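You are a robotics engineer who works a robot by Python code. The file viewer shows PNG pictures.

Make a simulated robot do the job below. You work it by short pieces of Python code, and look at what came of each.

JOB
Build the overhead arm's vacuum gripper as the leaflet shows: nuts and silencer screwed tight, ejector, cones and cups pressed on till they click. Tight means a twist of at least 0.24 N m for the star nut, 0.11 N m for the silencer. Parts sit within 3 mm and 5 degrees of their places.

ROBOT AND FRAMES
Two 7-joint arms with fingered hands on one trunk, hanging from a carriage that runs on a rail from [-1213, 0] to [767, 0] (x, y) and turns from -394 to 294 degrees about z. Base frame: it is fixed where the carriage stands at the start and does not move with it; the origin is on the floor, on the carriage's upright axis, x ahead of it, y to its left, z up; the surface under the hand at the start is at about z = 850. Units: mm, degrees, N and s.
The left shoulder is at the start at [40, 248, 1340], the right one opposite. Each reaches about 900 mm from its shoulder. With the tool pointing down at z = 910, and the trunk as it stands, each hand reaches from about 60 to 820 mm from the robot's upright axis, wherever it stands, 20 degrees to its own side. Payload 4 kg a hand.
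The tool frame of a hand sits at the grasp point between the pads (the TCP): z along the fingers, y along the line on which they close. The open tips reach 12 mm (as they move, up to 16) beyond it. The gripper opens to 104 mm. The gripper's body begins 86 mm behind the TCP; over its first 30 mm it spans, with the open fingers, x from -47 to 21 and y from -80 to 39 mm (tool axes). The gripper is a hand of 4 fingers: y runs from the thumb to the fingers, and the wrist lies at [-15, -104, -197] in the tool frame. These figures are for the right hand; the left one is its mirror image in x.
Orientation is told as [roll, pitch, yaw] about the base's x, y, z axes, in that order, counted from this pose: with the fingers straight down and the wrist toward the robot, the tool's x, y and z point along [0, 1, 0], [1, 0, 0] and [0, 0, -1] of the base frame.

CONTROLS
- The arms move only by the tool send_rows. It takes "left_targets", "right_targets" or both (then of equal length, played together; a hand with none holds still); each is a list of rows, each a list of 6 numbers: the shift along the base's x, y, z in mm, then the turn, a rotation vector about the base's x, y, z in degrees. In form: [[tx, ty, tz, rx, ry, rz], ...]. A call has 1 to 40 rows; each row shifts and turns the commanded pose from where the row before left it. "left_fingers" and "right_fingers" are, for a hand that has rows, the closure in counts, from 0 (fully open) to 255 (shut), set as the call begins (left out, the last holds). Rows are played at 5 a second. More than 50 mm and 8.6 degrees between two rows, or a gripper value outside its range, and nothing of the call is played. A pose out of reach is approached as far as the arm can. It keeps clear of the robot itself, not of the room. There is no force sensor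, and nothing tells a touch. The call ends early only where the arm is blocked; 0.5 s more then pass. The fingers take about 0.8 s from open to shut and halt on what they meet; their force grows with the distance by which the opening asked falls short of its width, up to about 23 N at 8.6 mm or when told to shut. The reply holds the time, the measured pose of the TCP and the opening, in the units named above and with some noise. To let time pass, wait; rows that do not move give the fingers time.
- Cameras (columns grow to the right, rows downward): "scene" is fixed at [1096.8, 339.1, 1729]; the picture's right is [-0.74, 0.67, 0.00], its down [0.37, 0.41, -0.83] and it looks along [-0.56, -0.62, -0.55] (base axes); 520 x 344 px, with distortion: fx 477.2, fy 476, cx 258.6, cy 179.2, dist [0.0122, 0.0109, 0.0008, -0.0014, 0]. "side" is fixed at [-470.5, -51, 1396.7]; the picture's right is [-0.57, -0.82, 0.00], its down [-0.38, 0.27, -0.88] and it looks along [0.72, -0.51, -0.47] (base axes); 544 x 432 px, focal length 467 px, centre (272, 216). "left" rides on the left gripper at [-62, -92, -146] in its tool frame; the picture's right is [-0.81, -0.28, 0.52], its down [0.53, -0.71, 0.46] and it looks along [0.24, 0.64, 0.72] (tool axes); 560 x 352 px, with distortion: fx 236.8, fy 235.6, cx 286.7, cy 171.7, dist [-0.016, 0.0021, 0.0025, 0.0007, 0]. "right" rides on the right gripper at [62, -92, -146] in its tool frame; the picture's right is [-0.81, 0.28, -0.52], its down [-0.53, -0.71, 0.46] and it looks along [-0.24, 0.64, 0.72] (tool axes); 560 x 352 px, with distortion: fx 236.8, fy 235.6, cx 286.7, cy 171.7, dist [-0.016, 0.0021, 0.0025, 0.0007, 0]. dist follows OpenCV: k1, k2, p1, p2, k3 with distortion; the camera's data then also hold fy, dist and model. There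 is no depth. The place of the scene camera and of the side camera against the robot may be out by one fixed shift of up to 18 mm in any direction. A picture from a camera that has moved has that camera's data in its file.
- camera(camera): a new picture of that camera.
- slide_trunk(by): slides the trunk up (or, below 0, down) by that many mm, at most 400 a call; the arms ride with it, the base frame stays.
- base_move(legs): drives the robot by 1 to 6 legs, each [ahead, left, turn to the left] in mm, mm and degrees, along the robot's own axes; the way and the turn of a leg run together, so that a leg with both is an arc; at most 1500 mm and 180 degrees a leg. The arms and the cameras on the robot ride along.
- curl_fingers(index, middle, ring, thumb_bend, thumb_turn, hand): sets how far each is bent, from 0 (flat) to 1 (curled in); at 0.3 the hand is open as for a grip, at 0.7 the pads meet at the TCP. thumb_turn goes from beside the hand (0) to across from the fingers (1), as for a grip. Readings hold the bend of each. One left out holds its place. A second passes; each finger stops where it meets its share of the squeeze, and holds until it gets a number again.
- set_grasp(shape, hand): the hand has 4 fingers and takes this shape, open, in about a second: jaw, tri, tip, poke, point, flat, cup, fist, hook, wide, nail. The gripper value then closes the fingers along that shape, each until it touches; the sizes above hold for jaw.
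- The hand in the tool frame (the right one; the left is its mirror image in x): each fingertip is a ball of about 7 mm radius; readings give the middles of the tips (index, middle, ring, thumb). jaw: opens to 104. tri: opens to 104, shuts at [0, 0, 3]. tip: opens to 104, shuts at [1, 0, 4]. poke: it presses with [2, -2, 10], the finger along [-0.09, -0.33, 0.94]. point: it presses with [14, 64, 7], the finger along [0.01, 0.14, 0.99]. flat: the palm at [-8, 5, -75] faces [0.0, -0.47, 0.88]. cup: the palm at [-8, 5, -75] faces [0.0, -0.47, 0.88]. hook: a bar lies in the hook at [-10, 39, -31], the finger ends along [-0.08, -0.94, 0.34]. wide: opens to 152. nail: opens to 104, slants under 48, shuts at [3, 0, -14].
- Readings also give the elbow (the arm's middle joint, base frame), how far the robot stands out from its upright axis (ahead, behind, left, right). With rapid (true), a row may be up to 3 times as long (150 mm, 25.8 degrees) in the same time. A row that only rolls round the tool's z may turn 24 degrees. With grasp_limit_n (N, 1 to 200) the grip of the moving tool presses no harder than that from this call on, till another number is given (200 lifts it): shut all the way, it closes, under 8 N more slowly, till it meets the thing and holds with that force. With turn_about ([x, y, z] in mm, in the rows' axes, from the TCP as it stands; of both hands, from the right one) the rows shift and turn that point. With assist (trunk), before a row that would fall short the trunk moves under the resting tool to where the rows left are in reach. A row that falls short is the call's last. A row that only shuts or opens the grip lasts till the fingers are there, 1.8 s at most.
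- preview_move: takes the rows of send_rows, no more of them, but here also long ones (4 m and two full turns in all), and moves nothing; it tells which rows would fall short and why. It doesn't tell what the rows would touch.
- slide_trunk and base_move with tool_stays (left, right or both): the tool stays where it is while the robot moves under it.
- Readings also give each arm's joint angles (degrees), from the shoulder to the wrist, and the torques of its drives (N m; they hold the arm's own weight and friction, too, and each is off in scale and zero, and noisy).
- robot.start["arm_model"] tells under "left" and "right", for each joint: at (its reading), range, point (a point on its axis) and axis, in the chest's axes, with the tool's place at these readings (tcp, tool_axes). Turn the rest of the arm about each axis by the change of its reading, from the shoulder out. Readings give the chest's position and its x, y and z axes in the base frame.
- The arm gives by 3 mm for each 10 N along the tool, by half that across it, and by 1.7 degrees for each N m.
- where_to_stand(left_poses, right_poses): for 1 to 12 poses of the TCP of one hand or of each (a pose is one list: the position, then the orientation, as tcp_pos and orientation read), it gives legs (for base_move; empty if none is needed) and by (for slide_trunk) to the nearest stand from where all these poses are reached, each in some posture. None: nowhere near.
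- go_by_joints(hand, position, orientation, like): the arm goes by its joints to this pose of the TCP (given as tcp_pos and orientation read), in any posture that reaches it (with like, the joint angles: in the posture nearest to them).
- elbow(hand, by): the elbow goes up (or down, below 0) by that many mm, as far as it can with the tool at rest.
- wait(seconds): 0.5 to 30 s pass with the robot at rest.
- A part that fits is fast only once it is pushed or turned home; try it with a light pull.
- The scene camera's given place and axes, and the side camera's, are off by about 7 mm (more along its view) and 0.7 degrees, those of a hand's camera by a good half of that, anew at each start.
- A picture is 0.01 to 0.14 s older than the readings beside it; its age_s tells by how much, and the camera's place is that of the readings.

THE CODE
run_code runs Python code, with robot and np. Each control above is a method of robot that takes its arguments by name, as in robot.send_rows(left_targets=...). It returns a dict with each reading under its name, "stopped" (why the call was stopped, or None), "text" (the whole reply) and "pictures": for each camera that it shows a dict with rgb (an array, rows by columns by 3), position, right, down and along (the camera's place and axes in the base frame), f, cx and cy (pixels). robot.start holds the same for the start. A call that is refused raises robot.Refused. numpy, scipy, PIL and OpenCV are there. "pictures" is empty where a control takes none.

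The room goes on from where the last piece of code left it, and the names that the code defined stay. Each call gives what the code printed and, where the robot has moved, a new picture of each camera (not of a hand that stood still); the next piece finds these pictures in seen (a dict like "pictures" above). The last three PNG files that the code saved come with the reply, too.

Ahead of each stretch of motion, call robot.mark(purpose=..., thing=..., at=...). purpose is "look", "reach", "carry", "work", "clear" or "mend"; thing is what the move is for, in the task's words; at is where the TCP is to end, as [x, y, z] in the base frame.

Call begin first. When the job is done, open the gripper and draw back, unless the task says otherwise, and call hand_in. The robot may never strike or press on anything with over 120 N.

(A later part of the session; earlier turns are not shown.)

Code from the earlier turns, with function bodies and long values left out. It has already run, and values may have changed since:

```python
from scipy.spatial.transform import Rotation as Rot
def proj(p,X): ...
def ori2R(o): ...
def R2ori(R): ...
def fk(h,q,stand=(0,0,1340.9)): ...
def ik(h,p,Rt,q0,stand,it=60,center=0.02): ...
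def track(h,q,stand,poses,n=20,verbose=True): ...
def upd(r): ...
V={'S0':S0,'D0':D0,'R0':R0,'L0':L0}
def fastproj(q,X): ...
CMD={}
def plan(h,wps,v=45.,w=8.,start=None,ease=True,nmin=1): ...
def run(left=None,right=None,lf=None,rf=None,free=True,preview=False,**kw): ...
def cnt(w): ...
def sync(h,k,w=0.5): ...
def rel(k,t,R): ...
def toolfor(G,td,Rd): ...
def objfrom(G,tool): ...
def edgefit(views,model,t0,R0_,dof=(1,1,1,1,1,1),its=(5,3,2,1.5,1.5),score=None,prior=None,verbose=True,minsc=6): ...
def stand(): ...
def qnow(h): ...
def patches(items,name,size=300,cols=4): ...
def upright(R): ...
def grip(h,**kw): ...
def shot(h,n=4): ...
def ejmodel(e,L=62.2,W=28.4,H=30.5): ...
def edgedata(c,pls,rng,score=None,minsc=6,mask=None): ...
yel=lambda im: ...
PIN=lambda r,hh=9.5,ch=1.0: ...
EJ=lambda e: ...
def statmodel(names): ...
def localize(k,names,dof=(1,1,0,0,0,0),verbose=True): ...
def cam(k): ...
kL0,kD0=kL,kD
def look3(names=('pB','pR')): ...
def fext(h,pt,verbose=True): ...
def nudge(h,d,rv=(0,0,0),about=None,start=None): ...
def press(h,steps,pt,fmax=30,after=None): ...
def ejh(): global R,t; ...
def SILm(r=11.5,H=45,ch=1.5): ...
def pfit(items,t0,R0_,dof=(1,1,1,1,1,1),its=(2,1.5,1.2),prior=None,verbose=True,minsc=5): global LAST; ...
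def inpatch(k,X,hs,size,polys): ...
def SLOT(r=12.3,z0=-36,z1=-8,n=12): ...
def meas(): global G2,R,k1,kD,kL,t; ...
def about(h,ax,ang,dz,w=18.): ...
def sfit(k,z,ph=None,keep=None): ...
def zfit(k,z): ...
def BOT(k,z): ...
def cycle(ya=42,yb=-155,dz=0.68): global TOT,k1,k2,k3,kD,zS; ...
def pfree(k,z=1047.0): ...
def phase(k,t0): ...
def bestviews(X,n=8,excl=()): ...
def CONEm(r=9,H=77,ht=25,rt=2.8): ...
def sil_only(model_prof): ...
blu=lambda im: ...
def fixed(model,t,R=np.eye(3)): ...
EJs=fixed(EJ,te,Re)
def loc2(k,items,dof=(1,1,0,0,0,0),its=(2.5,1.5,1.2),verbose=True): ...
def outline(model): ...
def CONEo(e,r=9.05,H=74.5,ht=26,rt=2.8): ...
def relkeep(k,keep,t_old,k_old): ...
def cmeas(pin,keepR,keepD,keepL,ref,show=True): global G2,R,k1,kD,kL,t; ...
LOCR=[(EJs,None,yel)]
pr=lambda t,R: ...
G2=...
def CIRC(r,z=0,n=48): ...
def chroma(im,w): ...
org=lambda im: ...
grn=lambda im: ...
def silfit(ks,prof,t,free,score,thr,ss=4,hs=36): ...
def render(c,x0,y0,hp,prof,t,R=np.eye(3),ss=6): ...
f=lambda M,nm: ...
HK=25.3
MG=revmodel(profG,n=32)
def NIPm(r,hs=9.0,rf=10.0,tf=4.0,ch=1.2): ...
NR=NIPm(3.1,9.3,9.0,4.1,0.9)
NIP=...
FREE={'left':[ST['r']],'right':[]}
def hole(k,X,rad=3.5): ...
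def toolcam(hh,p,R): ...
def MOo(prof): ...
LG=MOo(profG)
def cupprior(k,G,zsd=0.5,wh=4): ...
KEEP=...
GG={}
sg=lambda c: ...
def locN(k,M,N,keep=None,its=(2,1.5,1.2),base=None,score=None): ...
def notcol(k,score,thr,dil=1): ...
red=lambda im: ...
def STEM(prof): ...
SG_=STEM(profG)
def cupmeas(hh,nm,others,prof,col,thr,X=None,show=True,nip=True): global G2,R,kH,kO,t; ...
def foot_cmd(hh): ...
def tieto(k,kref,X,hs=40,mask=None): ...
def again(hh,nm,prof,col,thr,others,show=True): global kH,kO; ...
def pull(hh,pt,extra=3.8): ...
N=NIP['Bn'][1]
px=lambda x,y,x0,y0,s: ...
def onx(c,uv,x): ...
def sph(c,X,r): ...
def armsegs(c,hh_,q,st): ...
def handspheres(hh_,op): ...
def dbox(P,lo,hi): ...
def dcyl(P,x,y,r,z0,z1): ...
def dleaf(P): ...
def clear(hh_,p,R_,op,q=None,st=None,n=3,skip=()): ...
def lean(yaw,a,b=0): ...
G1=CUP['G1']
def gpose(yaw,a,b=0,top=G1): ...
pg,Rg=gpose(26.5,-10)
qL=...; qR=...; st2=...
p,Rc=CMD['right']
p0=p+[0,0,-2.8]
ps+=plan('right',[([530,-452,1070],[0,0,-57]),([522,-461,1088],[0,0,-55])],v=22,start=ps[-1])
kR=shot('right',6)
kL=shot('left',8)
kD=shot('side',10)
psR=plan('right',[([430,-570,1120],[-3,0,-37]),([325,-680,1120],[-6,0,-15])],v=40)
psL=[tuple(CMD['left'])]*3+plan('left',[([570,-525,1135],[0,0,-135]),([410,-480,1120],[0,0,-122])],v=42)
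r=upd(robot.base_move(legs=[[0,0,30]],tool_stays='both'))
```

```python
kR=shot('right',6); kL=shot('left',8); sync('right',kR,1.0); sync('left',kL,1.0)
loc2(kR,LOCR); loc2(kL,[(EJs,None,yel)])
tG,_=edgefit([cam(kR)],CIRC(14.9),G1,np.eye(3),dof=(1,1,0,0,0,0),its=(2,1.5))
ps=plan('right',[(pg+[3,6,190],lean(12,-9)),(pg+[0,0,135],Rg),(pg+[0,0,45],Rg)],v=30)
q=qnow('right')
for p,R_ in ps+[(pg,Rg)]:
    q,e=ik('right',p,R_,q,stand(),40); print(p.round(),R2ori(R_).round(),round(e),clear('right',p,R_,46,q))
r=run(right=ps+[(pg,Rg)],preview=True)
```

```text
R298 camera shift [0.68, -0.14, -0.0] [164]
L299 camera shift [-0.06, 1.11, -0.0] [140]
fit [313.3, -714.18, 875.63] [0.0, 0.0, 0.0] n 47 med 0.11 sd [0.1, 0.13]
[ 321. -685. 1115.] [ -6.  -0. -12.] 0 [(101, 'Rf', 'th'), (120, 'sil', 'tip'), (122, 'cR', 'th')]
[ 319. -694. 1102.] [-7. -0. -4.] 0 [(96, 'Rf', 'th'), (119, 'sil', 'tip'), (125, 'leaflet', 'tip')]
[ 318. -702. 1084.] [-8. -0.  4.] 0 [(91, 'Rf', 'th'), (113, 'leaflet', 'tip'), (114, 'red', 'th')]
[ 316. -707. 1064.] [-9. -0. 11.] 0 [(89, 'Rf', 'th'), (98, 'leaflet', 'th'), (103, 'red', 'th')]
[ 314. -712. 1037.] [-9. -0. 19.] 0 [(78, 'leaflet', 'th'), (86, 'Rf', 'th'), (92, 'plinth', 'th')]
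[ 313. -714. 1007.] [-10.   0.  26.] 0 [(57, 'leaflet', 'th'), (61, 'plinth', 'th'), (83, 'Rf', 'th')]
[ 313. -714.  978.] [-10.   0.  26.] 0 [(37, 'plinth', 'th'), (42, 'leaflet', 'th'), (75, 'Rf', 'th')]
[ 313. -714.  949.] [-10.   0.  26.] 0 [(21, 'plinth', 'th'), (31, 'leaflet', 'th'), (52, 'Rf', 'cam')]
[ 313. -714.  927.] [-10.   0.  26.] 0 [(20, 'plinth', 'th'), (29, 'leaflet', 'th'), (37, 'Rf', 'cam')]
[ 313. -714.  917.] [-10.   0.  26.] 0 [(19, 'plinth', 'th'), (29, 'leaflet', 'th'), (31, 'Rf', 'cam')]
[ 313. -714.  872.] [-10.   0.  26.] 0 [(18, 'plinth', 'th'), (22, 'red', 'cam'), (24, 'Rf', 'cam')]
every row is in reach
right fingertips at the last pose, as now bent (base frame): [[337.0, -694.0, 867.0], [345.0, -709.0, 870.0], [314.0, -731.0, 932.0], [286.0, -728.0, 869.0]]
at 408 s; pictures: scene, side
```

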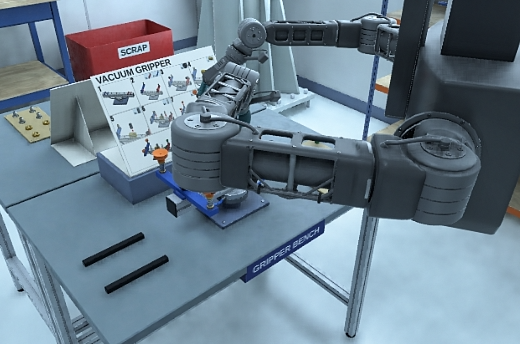

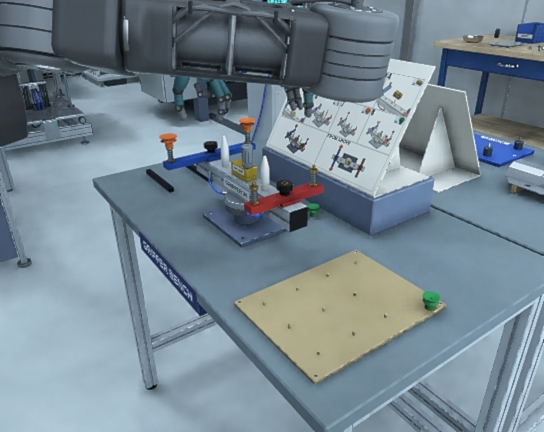

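```python
robot.mark(purpose='reach',thing='green cup',at=pg.tolist())
r=run(right=ps); fext('right',G1)
kR=shot('right',6); kL=shot('left',8); kD=shot('side',8); V[kD]['shift']=V[kD0]['shift']
tR,_=edgefit([cam(kR)],CIRC(14.9),G1,np.eye(3),dof=(1,1,0,0,0,0),its=(4,2,1.5)); print(rel(kR,tR,np.eye(3))[0],cam(kR)['tool'][0])
print(clear('right',*cam(kR)['tool'],46,qnow('right')))
patches([(kR,tR,50,(lambda c:[tR+pl for pl in MG(c['position']-tR)])),(kL,np.array([240,-690,1020]),130,[]),(kD,np.array([260,-690,980]),170,[])],'b.png',size=480,cols=3)
```

```text
right at [ 315.  -714.6  916.5] [-10.1, -0.1, 26.6] err [ 2.  -1.  -0.5] [-0.04, -0.13, 0.1] w 45.4 q [57, 45, -66, 53, 111, -65, -98] rows 10 t 410.9
  hand pushes with [ 0.1 -0.1  0.1] twist -0.02
fit [314.4, -714.83, 875.63] [0.0, 0.0, 0.0] n 48 med 0.12 sd [0.08, 0.08]
[ 6.2  0.1 41.3] [ 313.7 -713.9  917.3]
[(18, 'plinth', 'th'), (29, 'leaflet', 'th'), (31, 'Rf', 'cam')]
at 411 s; pictures: scene, right, side, b.png
```

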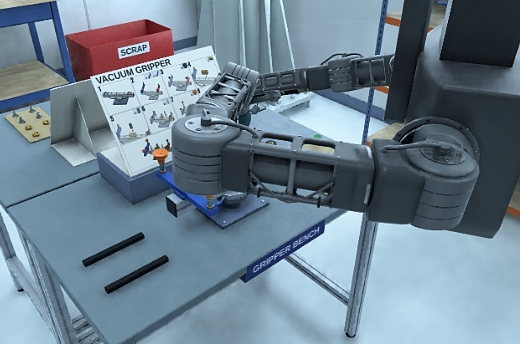

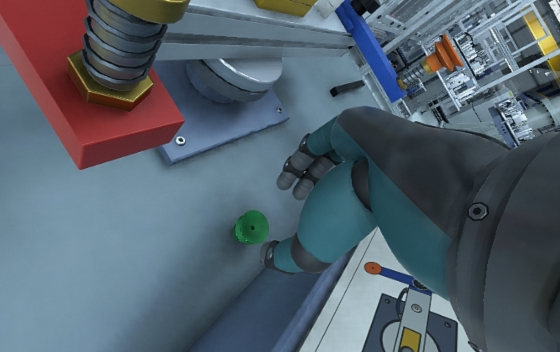

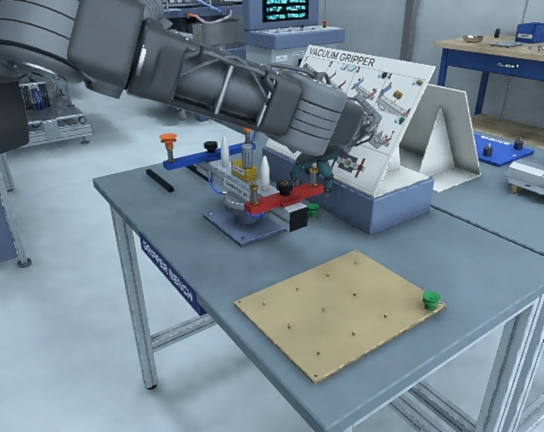

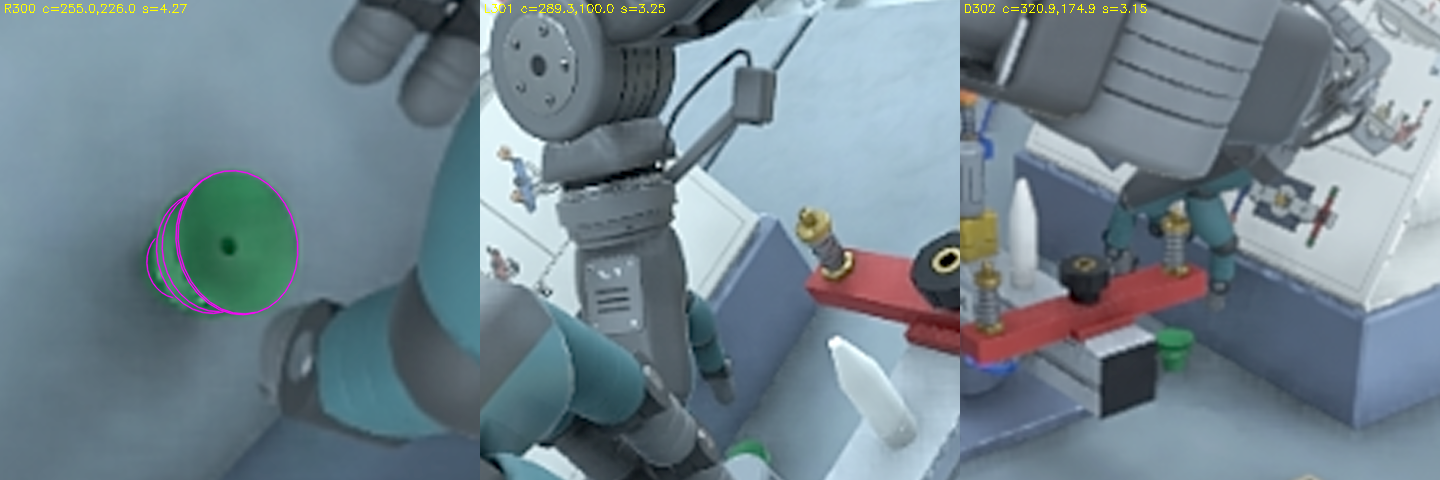

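```python
sync('right',kR,0.7); pg,Rg=gpose(26.5,-10,top=tR)
q,e=ik('right',pg,Rg,qnow('right'),stand(),40); print(clear('right',pg,Rg,46,q,n=5))
robot.mark(purpose='reach',thing='green cup',at=pg.tolist())
r=run(right=plan('right',[(pg+[0,0,22],Rg),(pg,Rg)],v=14)); fext('right',G1)
kR2=shot('right',4)
tR2,_=edgefit([cam(kR2)],CIRC(14.9),tR,np.eye(3),dof=(1,1,0,0,0,0),its=(3,2,1.5)); gR=rel(kR2,tR2-[0,0,6.8],np.eye(3))[0]; print(gR)
if np.linalg.norm(gR[:2]-[0,-0.3])<1.8 and abs(gR[2]-3.2)<1.3:
    r=grip('right'); print(r['right_fingertips'])
kR3=shot('right',6); kL=shot('left',8); kD=shot('side',8); V[kD]['shift']=V[kD0]['shift']
patches([(k,tR2-[0,0,5],40,(lambda c:[tR2+pl for pl in MG(c['position']-tR2)])) for k in [kR2,kR3,kD]]+[(kR2,tR2-[0,0,5],40,[]),(kR3,tR2-[0,0,5],40,[]),(kL,np.array([240,-690,990]),130,[])],'b.png',size=400,cols=3)
```

```text
[(17, 'plinth', 'th'), (22, 'red', 'cam'), (24, 'Rf', 'cam'), (28, 'leaflet', 'flange'), (52, 'base', 'dip')]
right at [ 314.4 -713.8  873.4] [-10.1, -0.1, 26.6] err [-0.   0.4  1.4] [-0.04, -0.13, 0.1] w 45.4 q [55, 40, -67, 44, 113, -64, -104] rows 5 t 412.2
  hand pushes with [ 0.2 -0.1 -0.4] twist -0.05
fit [314.24, -714.01, 875.63] [0.0, 0.0, 0.0] n 44 med 0.24 sd [0.09, 0.1]
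[0.3 0.1 3.6]
right at [ 314.4 -713.7  873.4] [-10.1, -0.1, 26.6] err [-0.   0.5  1.4] [-0.04, -0.13, 0.1] w 18.8 q [55, 40, -67, 44, 113, -63, -104] rows 1 t 413.9
[[9.5, 17.5, 3.9], [-9.8, 15.1, 4.0], [-24.9, -7.2, -60.6], [0.8, -18.1, 2.2]]
at 414 s; pictures: scene, right, side, b.png
```

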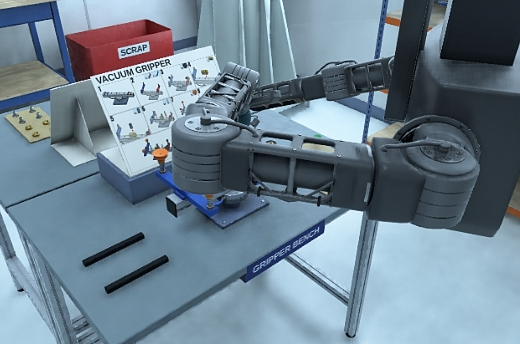

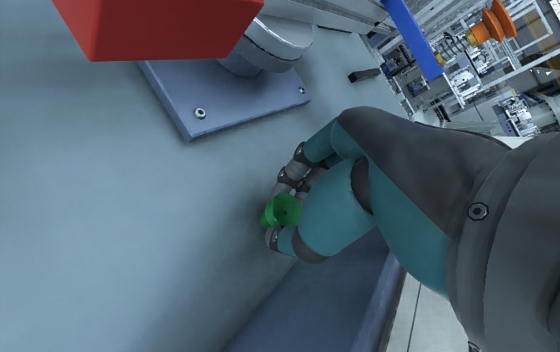

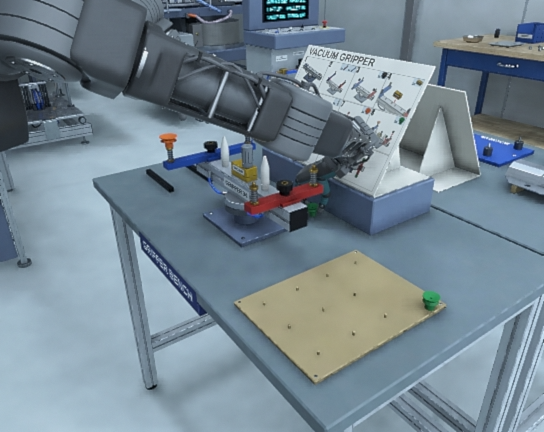

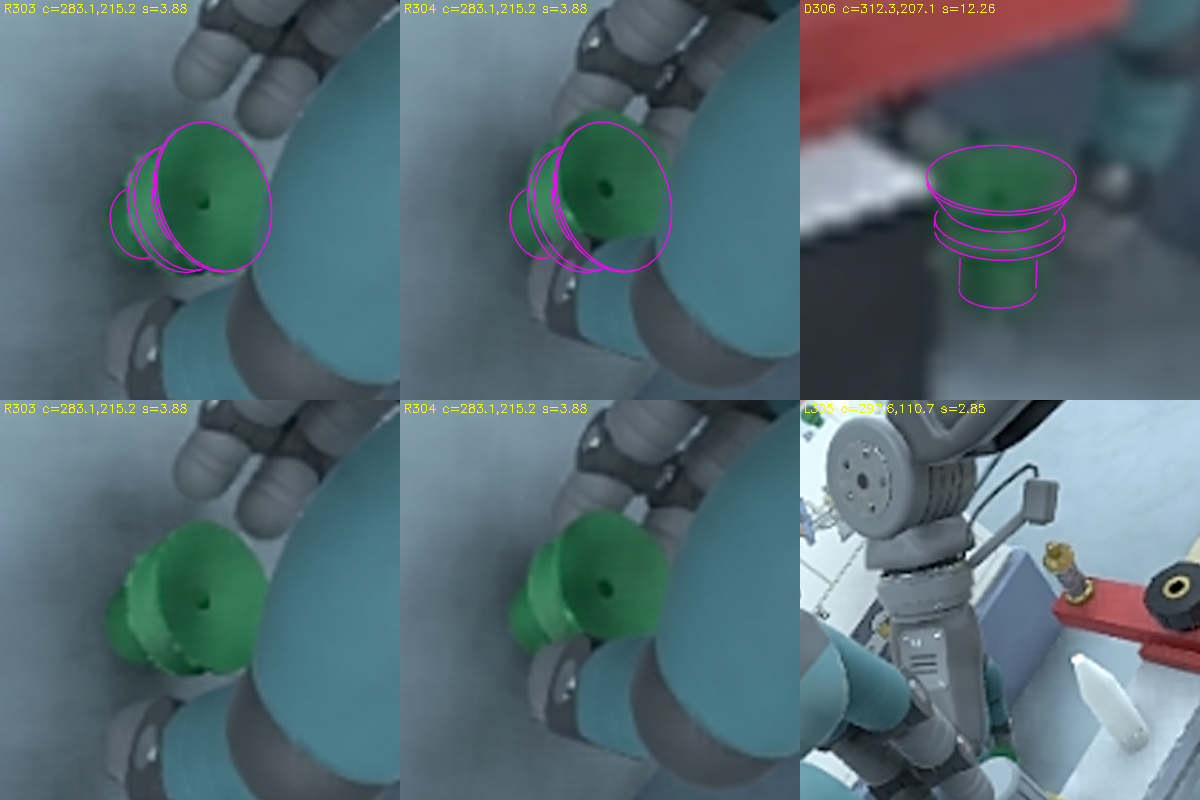

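```python
hh='right'; N=NIP['Rf'][1]
KEEP['right']=inpatch(kR3,tR2-[0,0,5],40,400,[[(90,90),(262,90),(262,222),(200,228),(165,228),(130,240),(122,262),(90,262)]])
def LGo(e): return LG(e)+SG_(e)
G=rel(kR3,tR2+[1.8,0.9,0],np.eye(3))
t,R=pfit([(kR3,LGo,'edge',KEEP[hh],None)],*objfrom(G,cam(kR3)['tool']),dof=(1,1,1,1,1,0),prior=cupprior(kR3,G),its=(2.5,1.5,1.2)); GG[hh]=rel(kR3,t,R); print(GG[hh][0],np.degrees(GG[hh][1][:2,2]))
patches([(kR3,tR2-[0,0,5],30,(lambda c:[t+pl@R.T for pl in MG(R.T@(c['position']-t))]))],'b.png',size=500,cols=1)
pt,Rt=toolfor(GG[hh],N+[0,0,HK+17],upright(ori2R([0,0,-50])@GG[hh][1])); print(pt,R2ori(Rt))
p,Rc=CMD[hh]
ps=plan(hh,[(p+[0,1,40],Rc),(p+[0,2,125],Rc),([300,-700,1075],[-10,0,8]),([255,-660,1105],[-9,0,-25]),(pt+[2,-2,20],Rt),(pt,Rt)],v=34)
q=qnow(hh)
for p_,R_ in ps:
    q,e=ik(hh,p_,R_,q,stand(),40); print(p_.round(),R2ori(R_).round(),round(e),clear(hh,p_,R_,20,q))
r=run(right=ps,preview=True)
```

```text
fit [315.99, -711.95, 875.87] [-3.4, 3.1, -0.1] n [60] med 0.26 sd [0.27, 0.09, 0.31, 0.55, 0.48]
[ 0.1  2.5 -3.5] [-8.4  4.3]
[ 220.1 -634.  1068.8] [ -8.4  -4.3 -49.7]
[ 314. -714.  888.] [-10.   0.  26.] 0 [(20, 'plinth', 'ring'), (23, 'Rf', 'cam'), (30, 'leaflet', 'ring')]
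[ 314. -713.  920.] [-10.   0.  26.] 0 [(25, 'plinth', 'th'), (32, 'Rf', 'cam'), (35, 'leaflet', 'th')]
[ 314. -713.  953.] [-10.   0.  26.] 0 [(29, 'plinth', 'th'), (38, 'leaflet', 'th'), (54, 'Rf', 'cam')]
[ 314. -712.  985.] [-10.   0.  26.] 0 [(47, 'plinth', 'th'), (52, 'leaflet', 'th'), (77, 'Rf', 'th')]
[ 313. -711. 1019.] [-10.   0.  22.] 0 [(72, 'leaflet', 'th'), (77, 'plinth', 'th'), (84, 'Rf', 'th')]
[ 307. -705. 1056.] [-10.   0.  14.] 0 [(86, 'Rf', 'th'), (97, 'leaflet', 'th'), (97, 'red', 'th')]
[ 299. -699. 1077.] [-10.  -0.   7.] 0 [(83, 'Rf', 'th'), (105, 'red', 'th'), (112, 'leaflet', 'tip')]
[ 290. -691. 1088.] [-10.  -0.  -1.] 0 [(77, 'Rf', 'th'), (107, 'red', 'th'), (114, 'cR', 'tip')]
[ 279. -681. 1096.] [-10.  -0.  -8.] 0 [(72, 'Rf', 'th'), (108, 'red', 'th'), (109, 'cR', 'tip')]
[ 268. -671. 1102.] [ -9.  -0. -16.] 0 [(68, 'Rf', 'th'), (105, 'cR', 'tip'), (110, 'red', 'th')]
[ 257. -662. 1105.] [ -9.  -0. -24.] 0 [(66, 'Rf', 'th'), (101, 'cR', 'tip'), (111, 'red', 'th')]
[ 246. -653. 1104.] [ -9.  -1. -31.] 0 [(62, 'Rf', 'th'), (98, 'cR', 'tip'), (104, 'nutR', 'th')]
[ 234. -645. 1100.] [ -9.  -2. -39.] 0 [(58, 'Rf', 'th'), (95, 'cR', 'tip'), (95, 'nutR', 'th')]
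[ 225. -638. 1093.] [ -9.  -4. -46.] 0 [(51, 'Rf', 'th'), (85, 'nutR', 'th'), (93, 'cR', 'tip')]
[ 221. -635. 1082.] [ -8.  -4. -50.] 0 [(40, 'Rf', 'th'), (73, 'nutR', 'th'), (86, 'red', 'th')]
[ 220. -634. 1069.] [ -8.  -4. -50.] 0 [(27, 'Rf', 'th'), (62, 'nutR', 'th'), (73, 'red', 'th')]
every row is in reach
right fingertips at the last pose, as now bent (base frame): [[238.0, -642.0, 1065.0], [222.0, -653.0, 1068.0], [201.0, -635.0, 1132.0], [209.0, -620.0, 1065.0]]
at 414 s; pictures: scene, side, b.png
```

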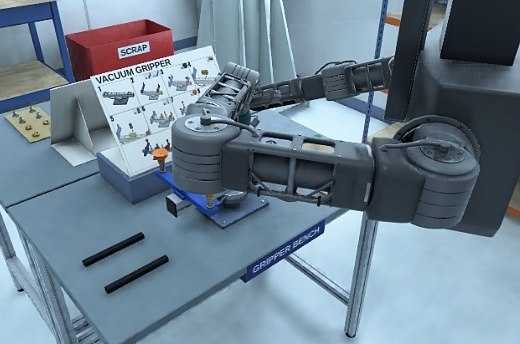

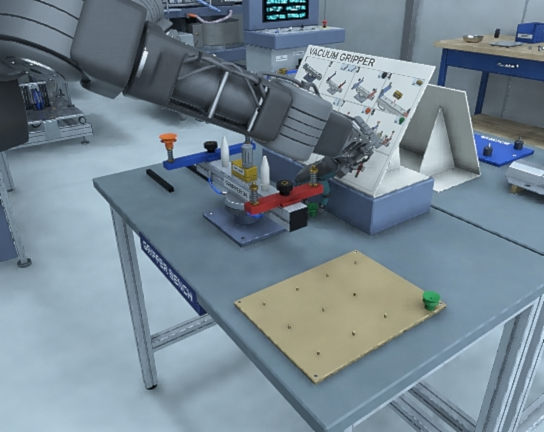

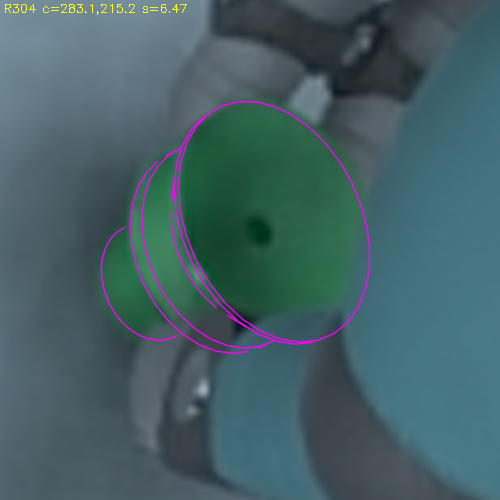

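```python
robot.mark(purpose='carry',thing='green cup',at=pt.tolist())
r=run(right=ps); print(r['right_fingertips']); fext(hh,N)
kH=shot('right',8); kO=[shot('left',10),shot('side',10)]; V[kO[1]]['shift']=V[kD0]['shift']
t,R=objfrom(GG[hh],cam(kH)['tool'])
sg=lambda c:[t+pl@R.T for pl in MG(R.T@(c['position']-t))]+[N+pl for pl in NR(c['position']-N)]
patches([(k,N+[0,0,15],36,sg) for k in [kH]+kO]+[(k,N+[0,0,15],36,[]) for k in [kH]+kO],'b.png',size=480,cols=3)
```

```text
right at [ 220.4 -634.1 1069.1] [-8.7, -4.2, -49.6] err [ 0.3 -0.1  0.3] [-0.09, 0.25, 0.06] w 18.2 q [60, 87, -72, 122, 50, -49, 37] rows 16 t 417.6
[[7.0, 16.7, 3.9], [-9.8, 15.1, 4.0], [-24.9, -3.8, -66.0], [1.6, -18.1, 3.9]]
  hand pushes with [0.2 0.1 0.1] twist 0.04
at 418 s; pictures: scene, right, side, b.png
```

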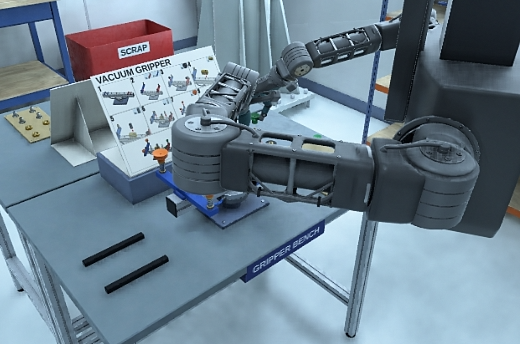

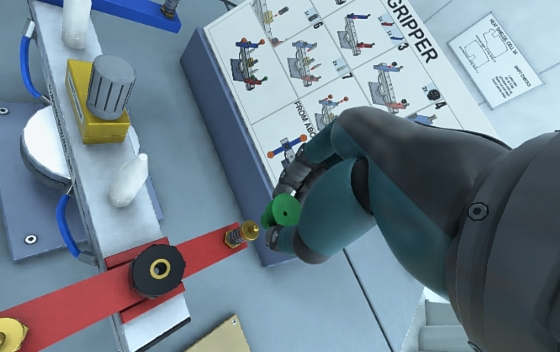

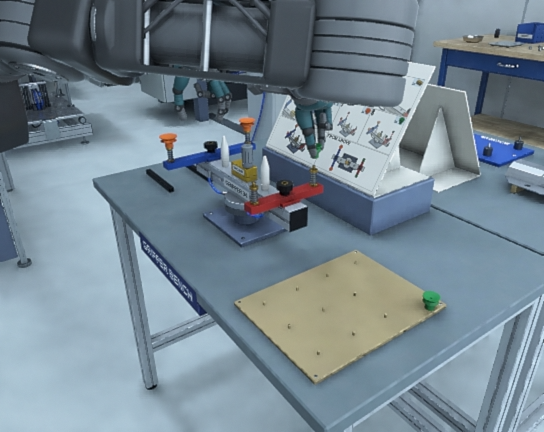

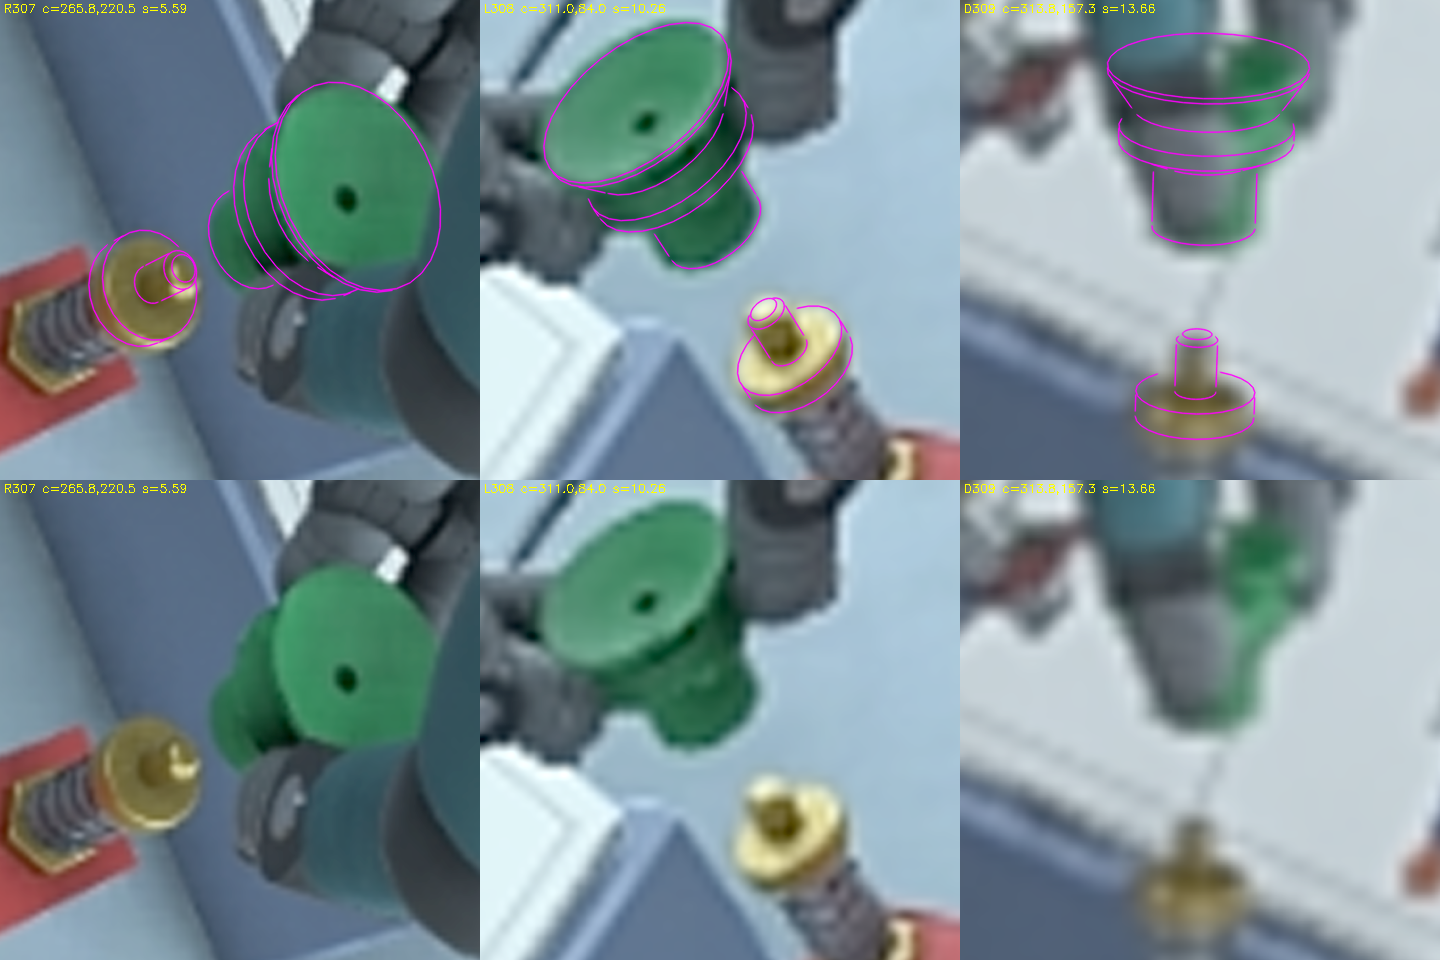

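```python
def nearcol(k,score,thr,dil=1):
    f=notcol(k,score,thr,dil); return lambda uv:~f(uv)
def gmeas(hh,nm,show=True,nip=True,useD=True):
    global t,R,G2
    M,N=NIP[nm]
    if nip:
        for k in [kH]+kO: locN(k,M,N,keep=notcol(k,grn,60,1),base=V[kD0]['shift'] if k[0]=='D' else None)
    G=GG[hh]; t0,R0_=objfrom(G,cam(kH)['tool'])
    items=[(kH,LGo,'edge',KEEP[hh],None)]
    for k in kO:
        if k[0]!='D': items+=[(k,m,'edge',None,None) for m in (SG_,SG_,CIRC(14.9),CIRC(14.9))]
        elif useD:
            u0=proj(cam(k),t0-HK*R0_[:,2])[0][0]; f=nearcol(k,grn,35,1); items.append((k,SG_,'edge',(lambda uv,f=f,u0=u0:f(uv)&((uv[:,0]>u0+1.5) if useD==1 else True)),None))
    p1=cupprior(kH,G,zsd=1.0); cO=cam(kO[0]); uvO=hole(kO[0],t0-4.5*R0_[:,2],rad=4)
    pr=lambda t,R:np.r_[p1(t,R),np.repeat(fastproj(cO,(t-4.5*R[:,2])[None])[0]-uvO,6)]
    t,R=pfit(items,t0,R0_,dof=(1,1,1,1,1,0),prior=pr,its=(2,1.5,1.2)); G2=rel(kH,t,R); b=t-HK*R[:,2]
    print('  foot - nipple top',(b-N).round(2).tolist(),'tilt',np.degrees(R[:2,2]).round(1).tolist(),'in tool',G2[0],np.degrees(G2[1][:2,2]))
    sg=lambda c:[t+pl@R.T for pl in MG(R.T@(c['position']-t))]+[N+pl for pl in M(c['position']-N)]
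    ks=[kH]+kO
    if show: patches([(k,N+[0,0,12],32,sg) for k in ks]+[(k,N+[0,0,12],32,[]) for k in ks],'b.png',size=480,cols=len(ks))
    return b-N
d=gmeas(hh,'Rf',useD=0); d=gmeas(hh,'Rf',nip=False)
```

```text
R307 shift [1.07, -0.11, 0.12] n 125
L308 shift [-0.15, 0.32, -0.24] n 102
D309 shift [0.02, -1.0, 0.08] n 113
fit [222.08, -634.86, 1072.87] [-0.7, -1.6, -76.2] n [51, 29, 29, 47, 47] med 0.24 sd [0.06, 0.13, 0.12, 0.29, 0.29]
  foot - nipple top [-0.05, -0.33, 17.38] tilt [0.3, 1.8] in tool [-0.1  1.4 -3.7] [-7.3  3. ]
fit [222.06, -634.97, 1072.77] [-0.8, -1.7, -76.2] n [51, 29, 29, 46, 46, 14] med 0.25 sd [0.06, 0.12, 0.11, 0.31, 0.29]
  foot - nipple top [-0.08, -0.48, 17.29] tilt [0.3, 1.8] in tool [-0.1  1.5 -3.6] [-7.2  3. ]
at 418 s; pictures: b.png
```

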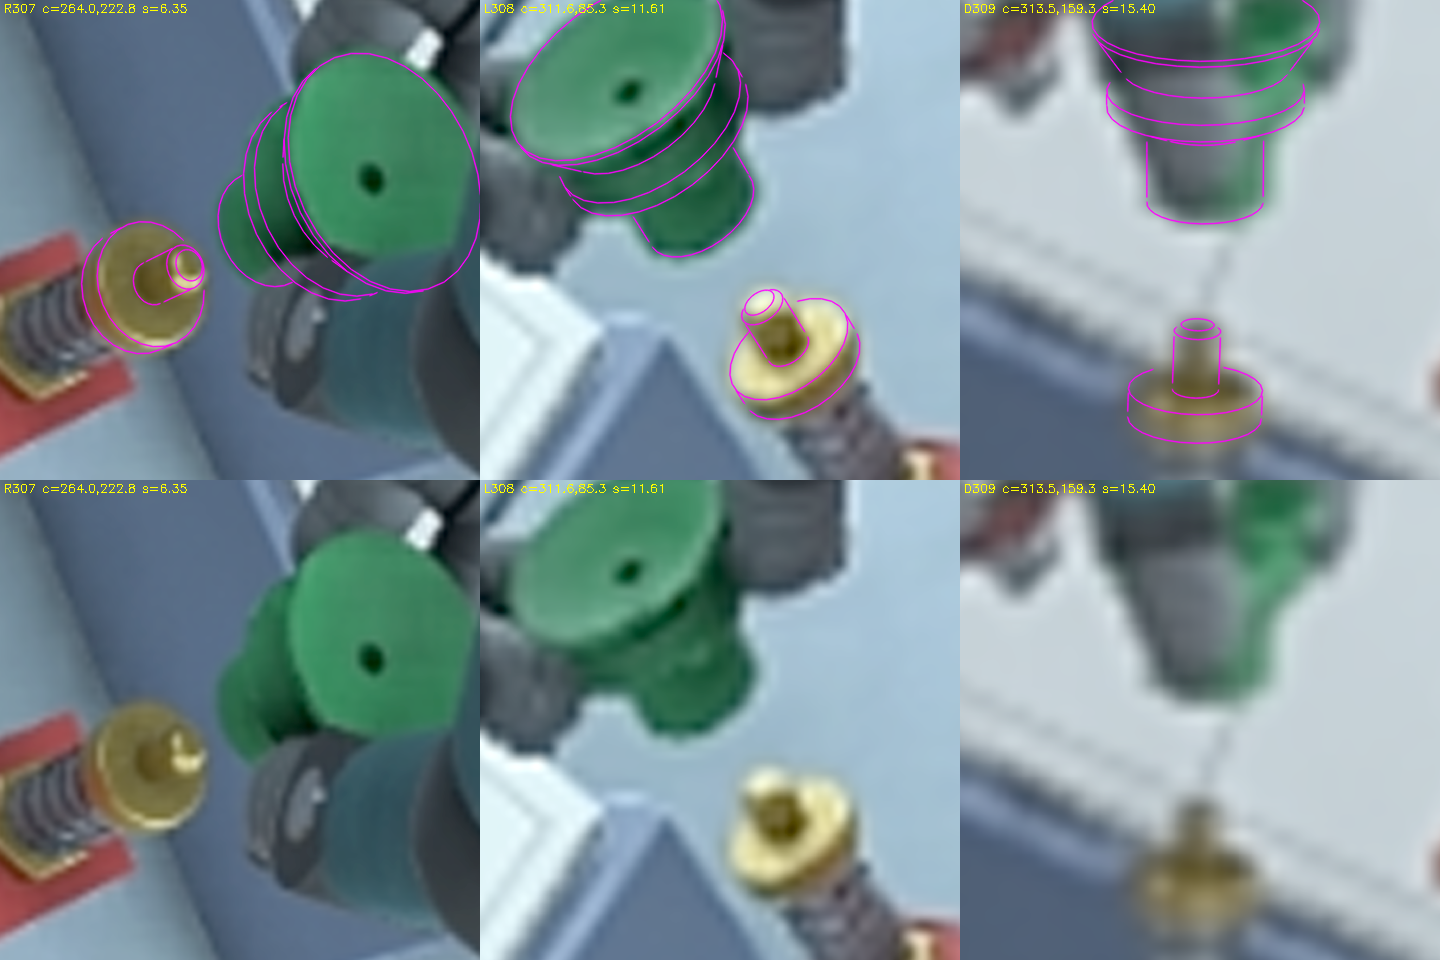

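```python
GG[hh]=G2; refs={'H':kH,'O':kO[0]}; shD=V[kO[1]]['shift'].copy()
def gagain(hh,nm,show=True):
    global kH,kO
    kH=shot(hh,6); kO=[shot('left',10),shot('side',10)]; M,N=NIP[nm]
    V[kO[1]]['shift']=shD.copy(); tieto(kO[0],refs['O'],N-[0,0,30],hs=15); tieto(kH,refs['H'],N-[0,0,38],hs=13)
    return gmeas(hh,nm,show=show,nip=False)
rv=0.8*np.degrees(Rot.from_matrix(upright(R)@R.T).as_rotvec())
tgt=nudge(hh,[-d[0],-d[1],2.8-d[2]],rv,about=foot_cmd(hh))
robot.mark(purpose='carry',thing='green cup',at=(tgt[0]+[0,0,-12]).tolist())
r=run(right=plan(hh,[tgt],v=5,w=1.5,nmin=3)); fext(hh,N)
d=gagain(hh,'Rf'); GG[hh]=G2
if np.linalg.norm(d[:2])<1.8:
    p,Rc=CMD[hh]; dd=np.r_[-d[:2]*0.9,0]; dz=-4-d[2]
    r=run(right=[(p+dd+[0,0,z],Rc) for z in (-0.5,dz/2,dz)]); w=fext(hh,N); print(r['right_fingertips'])
    d=gagain(hh,'Rf')
```

```text
right at [ 219.9 -634.1 1052.9] [-7.3, -3.4, -49.7] err [-0.2 -0.1 -1.5] [-0.05, -0.04, 0.06] w 17.2 q [58, 86, -73, 120, 51, -47, 37] rows 5 t 418.8
  hand pushes with [ 0.5 -0.3  0.3] twist -0.04
L311 tied to L308 [-0.27, 0.36, -0.2] res 3.5
R310 tied to R307 [0.92, -0.7, 0.51] res 3.0
fit [221.42, -635.02, 1058.52] [0.8, -0.8, -76.2] n [56, 28, 28, 47, 47, 12] med 0.26 sd [0.06, 0.12, 0.12, 0.32, 0.27]
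  foot - nipple top [-0.18, 0.02, 3.02] tilt [-0.9, 0.6] in tool [-0.3  1.2 -4.6] [-7.6  2.4]
right at [ 221.7 -634.2 1047.4] [-7.3, -3.6, -49.8] err [ 1.5 -0.1  0. ] [-0.21, -0.17, -0.04] w 17.6 q [58, 86, -73, 120, 50, -46, 38] rows 3 t 419.7
  hand pushes with [ 0.3 -0.1 -0.4] twist -0.03
[[9.0, 16.1, 2.9], [-8.9, 15.1, 3.9], [-24.9, -3.8, -66.0], [-0.4, -18.3, 3.3]]
L314 tied to L308 [-0.16, 0.32, -0.23] res 2.4
R313 tied to R307 [0.23, -0.25, 0.2] res 3.6
fit [221.9, -635.08, 1052.19] [0.8, -1.7, -76.3] n [54, 24, 24, 49, 49, 14] med 0.25 sd [0.06, 0.12, 0.11, 0.32, 0.3]
  foot - nipple top [0.42, -0.42, -3.29] tilt [-1.2, 1.4] in tool [-0.5  1.3 -4.4] [-7.2  1.7]
at 420 s; pictures: scene, right, side, b.png
```

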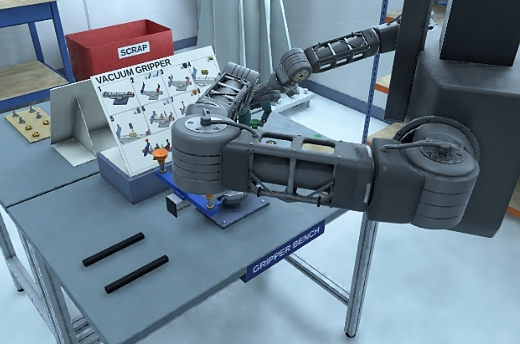

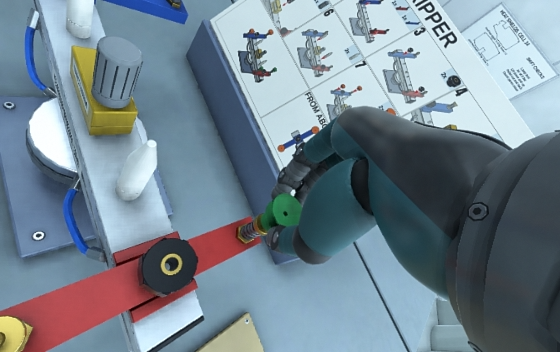

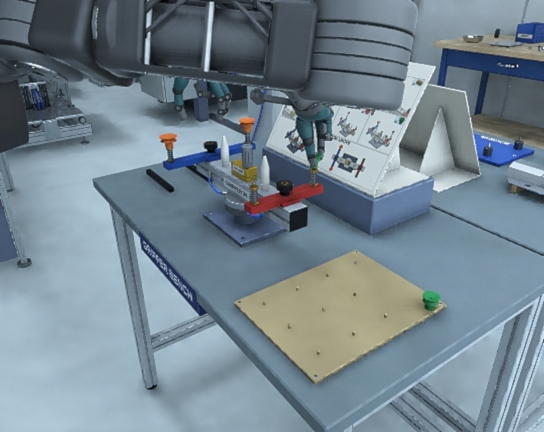

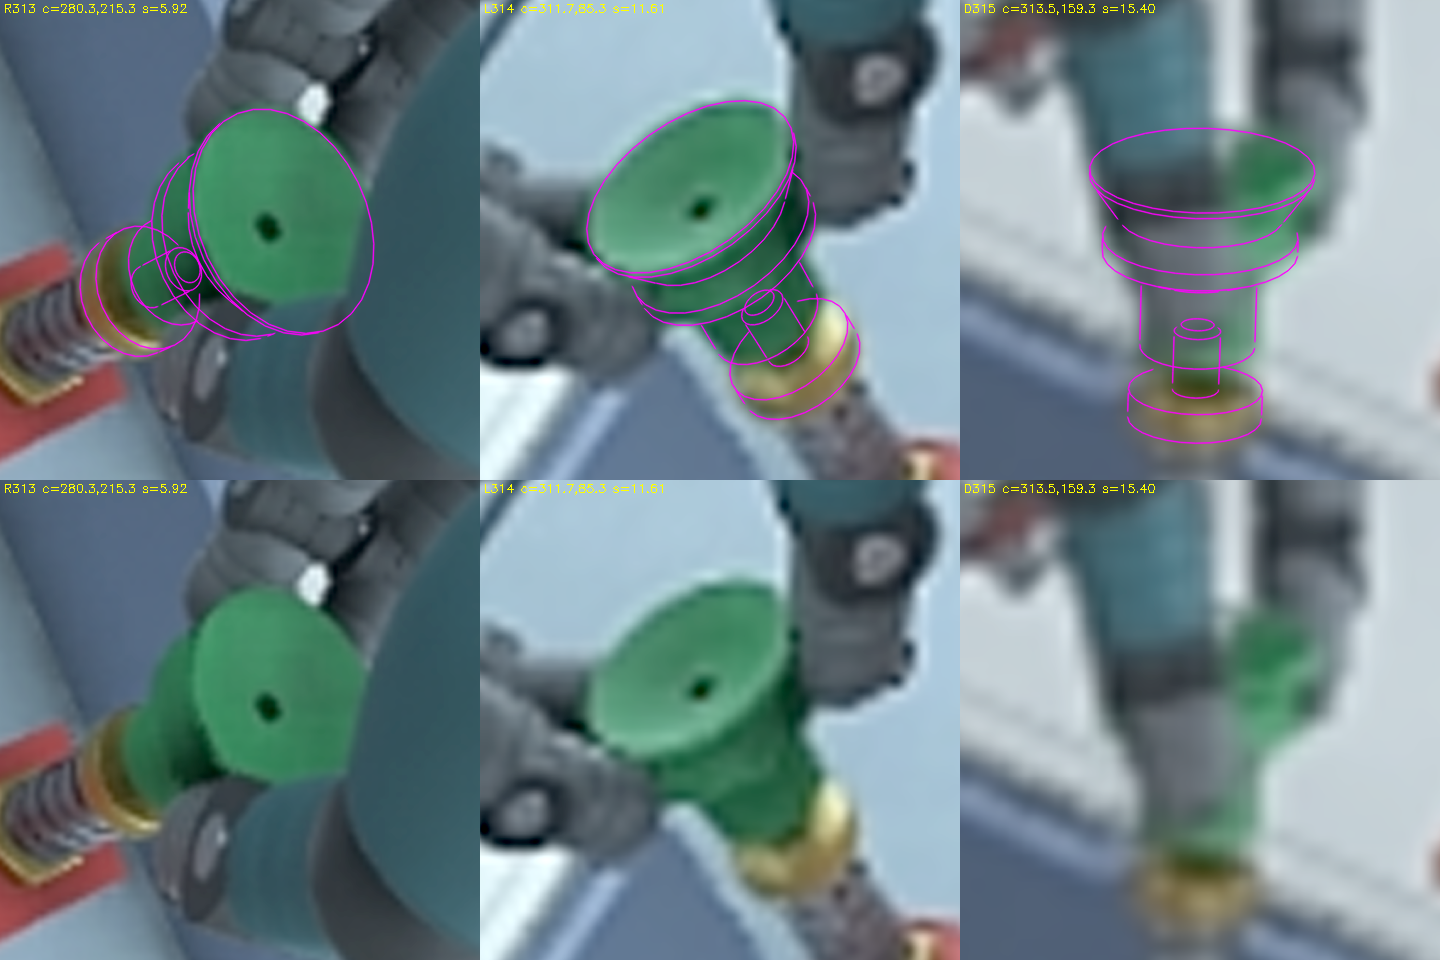

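```python
robot.mark(purpose='work',thing='green cup',at=(CMD[hh][0]+[0,0,-6]).tolist())
press(hh,[6.5,4.5,4,3],N,fmax=14)
d=gagain(hh,'Rf',show=False)
if d[2]<-7.8: w=pull(hh,N,4.5)
d=gagain(hh,'Rf')
```

```text
right at [ 219.9 -634.  1043.3] [-7.3, -3.6, -49.8] err [-0.3  0.1  2.4] [-0.21, -0.17, -0.04] w 17.6 q [57, 86, -73, 119, 49, -46, 38] rows 2 t 420.6
  hand pushes with [-1.9  2.  -1.2] twist 0.11
  tips [[9.0, 16.1, 2.9], [-8.9, 15.1, 3.9], [-24.9, -3.8, -66.0], [-0.4, -18.3, 3.3]]
right at [ 219.9 -634.3 1042.8] [-7.3, -3.7, -49.7] err [-0.3 -0.2  6.4] [-0.28, -0.23, 0.06] w 17.6 q [57, 86, -73, 119, 49, -46, 38] rows 2 t 421.3
  hand pushes with [ 0.3 -2.3 -9.6] twist 0.04
  tips [[9.0, 16.1, 2.9], [-8.9, 15.1, 3.9], [-24.9, -3.8, -66.0], [-0.4, -18.3, 3.3]]
right at [ 221.6 -635.5 1042.3] [-7.4, -3.9, -49.7] err [ 1.4 -1.4  9.9] [-0.5, -0.29, 0.05] w 18.8 q [57, 86, -73, 119, 48, -45, 39] rows 2 t 422.2
  hand pushes with [  0.8  -3.2 -15.4] twist 0.07
  tips [[9.0, 16.1, 2.9], [-8.9, 14.2, 2.4], [-24.9, -3.8, -66.0], [-0.6, -19.1, 2.1]]
L317 tied to L308 [-0.35, 0.47, -0.25] res 3.4
R316 tied to R307 [-0.24, 0.41, -0.28] res 4.4
fit [222.09, -635.19, 1047.65] [1.8, -0.6, -76.3] n [52, 28, 28, 48, 48, 13] med 0.24 sd [0.06, 0.14, 0.12, 0.35, 0.31]
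  foot - nipple top [0.91, 0.05, -7.84] tilt [-1.9, 0.1] in tool [-0.2  0.6 -5.8] [-8.6  2.5]
right at [ 220.6 -633.3 1043.3] [-7.2, -3.2, -49.8] err [ 0.4  0.8 -3.5] [0.16, 0.01, -0.04] w 17.3 q [57, 86, -73, 119, 50, -46, 38] rows 4 t 423.4
  hand pushes with [-2.6  4.1  8.3] twist -0.0
[[9.0, 16.3, 4.0], [-8.4, 16.1, 3.0], [-24.9, -3.8, -66.0], [-0.2, -17.6, 1.7]]
L320 tied to L308 [0.52, -0.13, -0.25] res 2.5
R319 tied to R307 [0.37, -0.26, 0.21] res 3.7
fit [222.19, -635.47, 1047.35] [1.5, -0.7, -76.4] n [52, 28, 28, 48, 48, 14] med 0.24 sd [0.06, 0.13, 0.13, 0.31, 0.33]
  foot - nipple top [0.89, -0.3, -8.14] tilt [-1.6, 0.3] in tool [-0.2  2.3 -3.6] [-8.1  1.9]
at 423 s; pictures: scene, right, side, b.png
```

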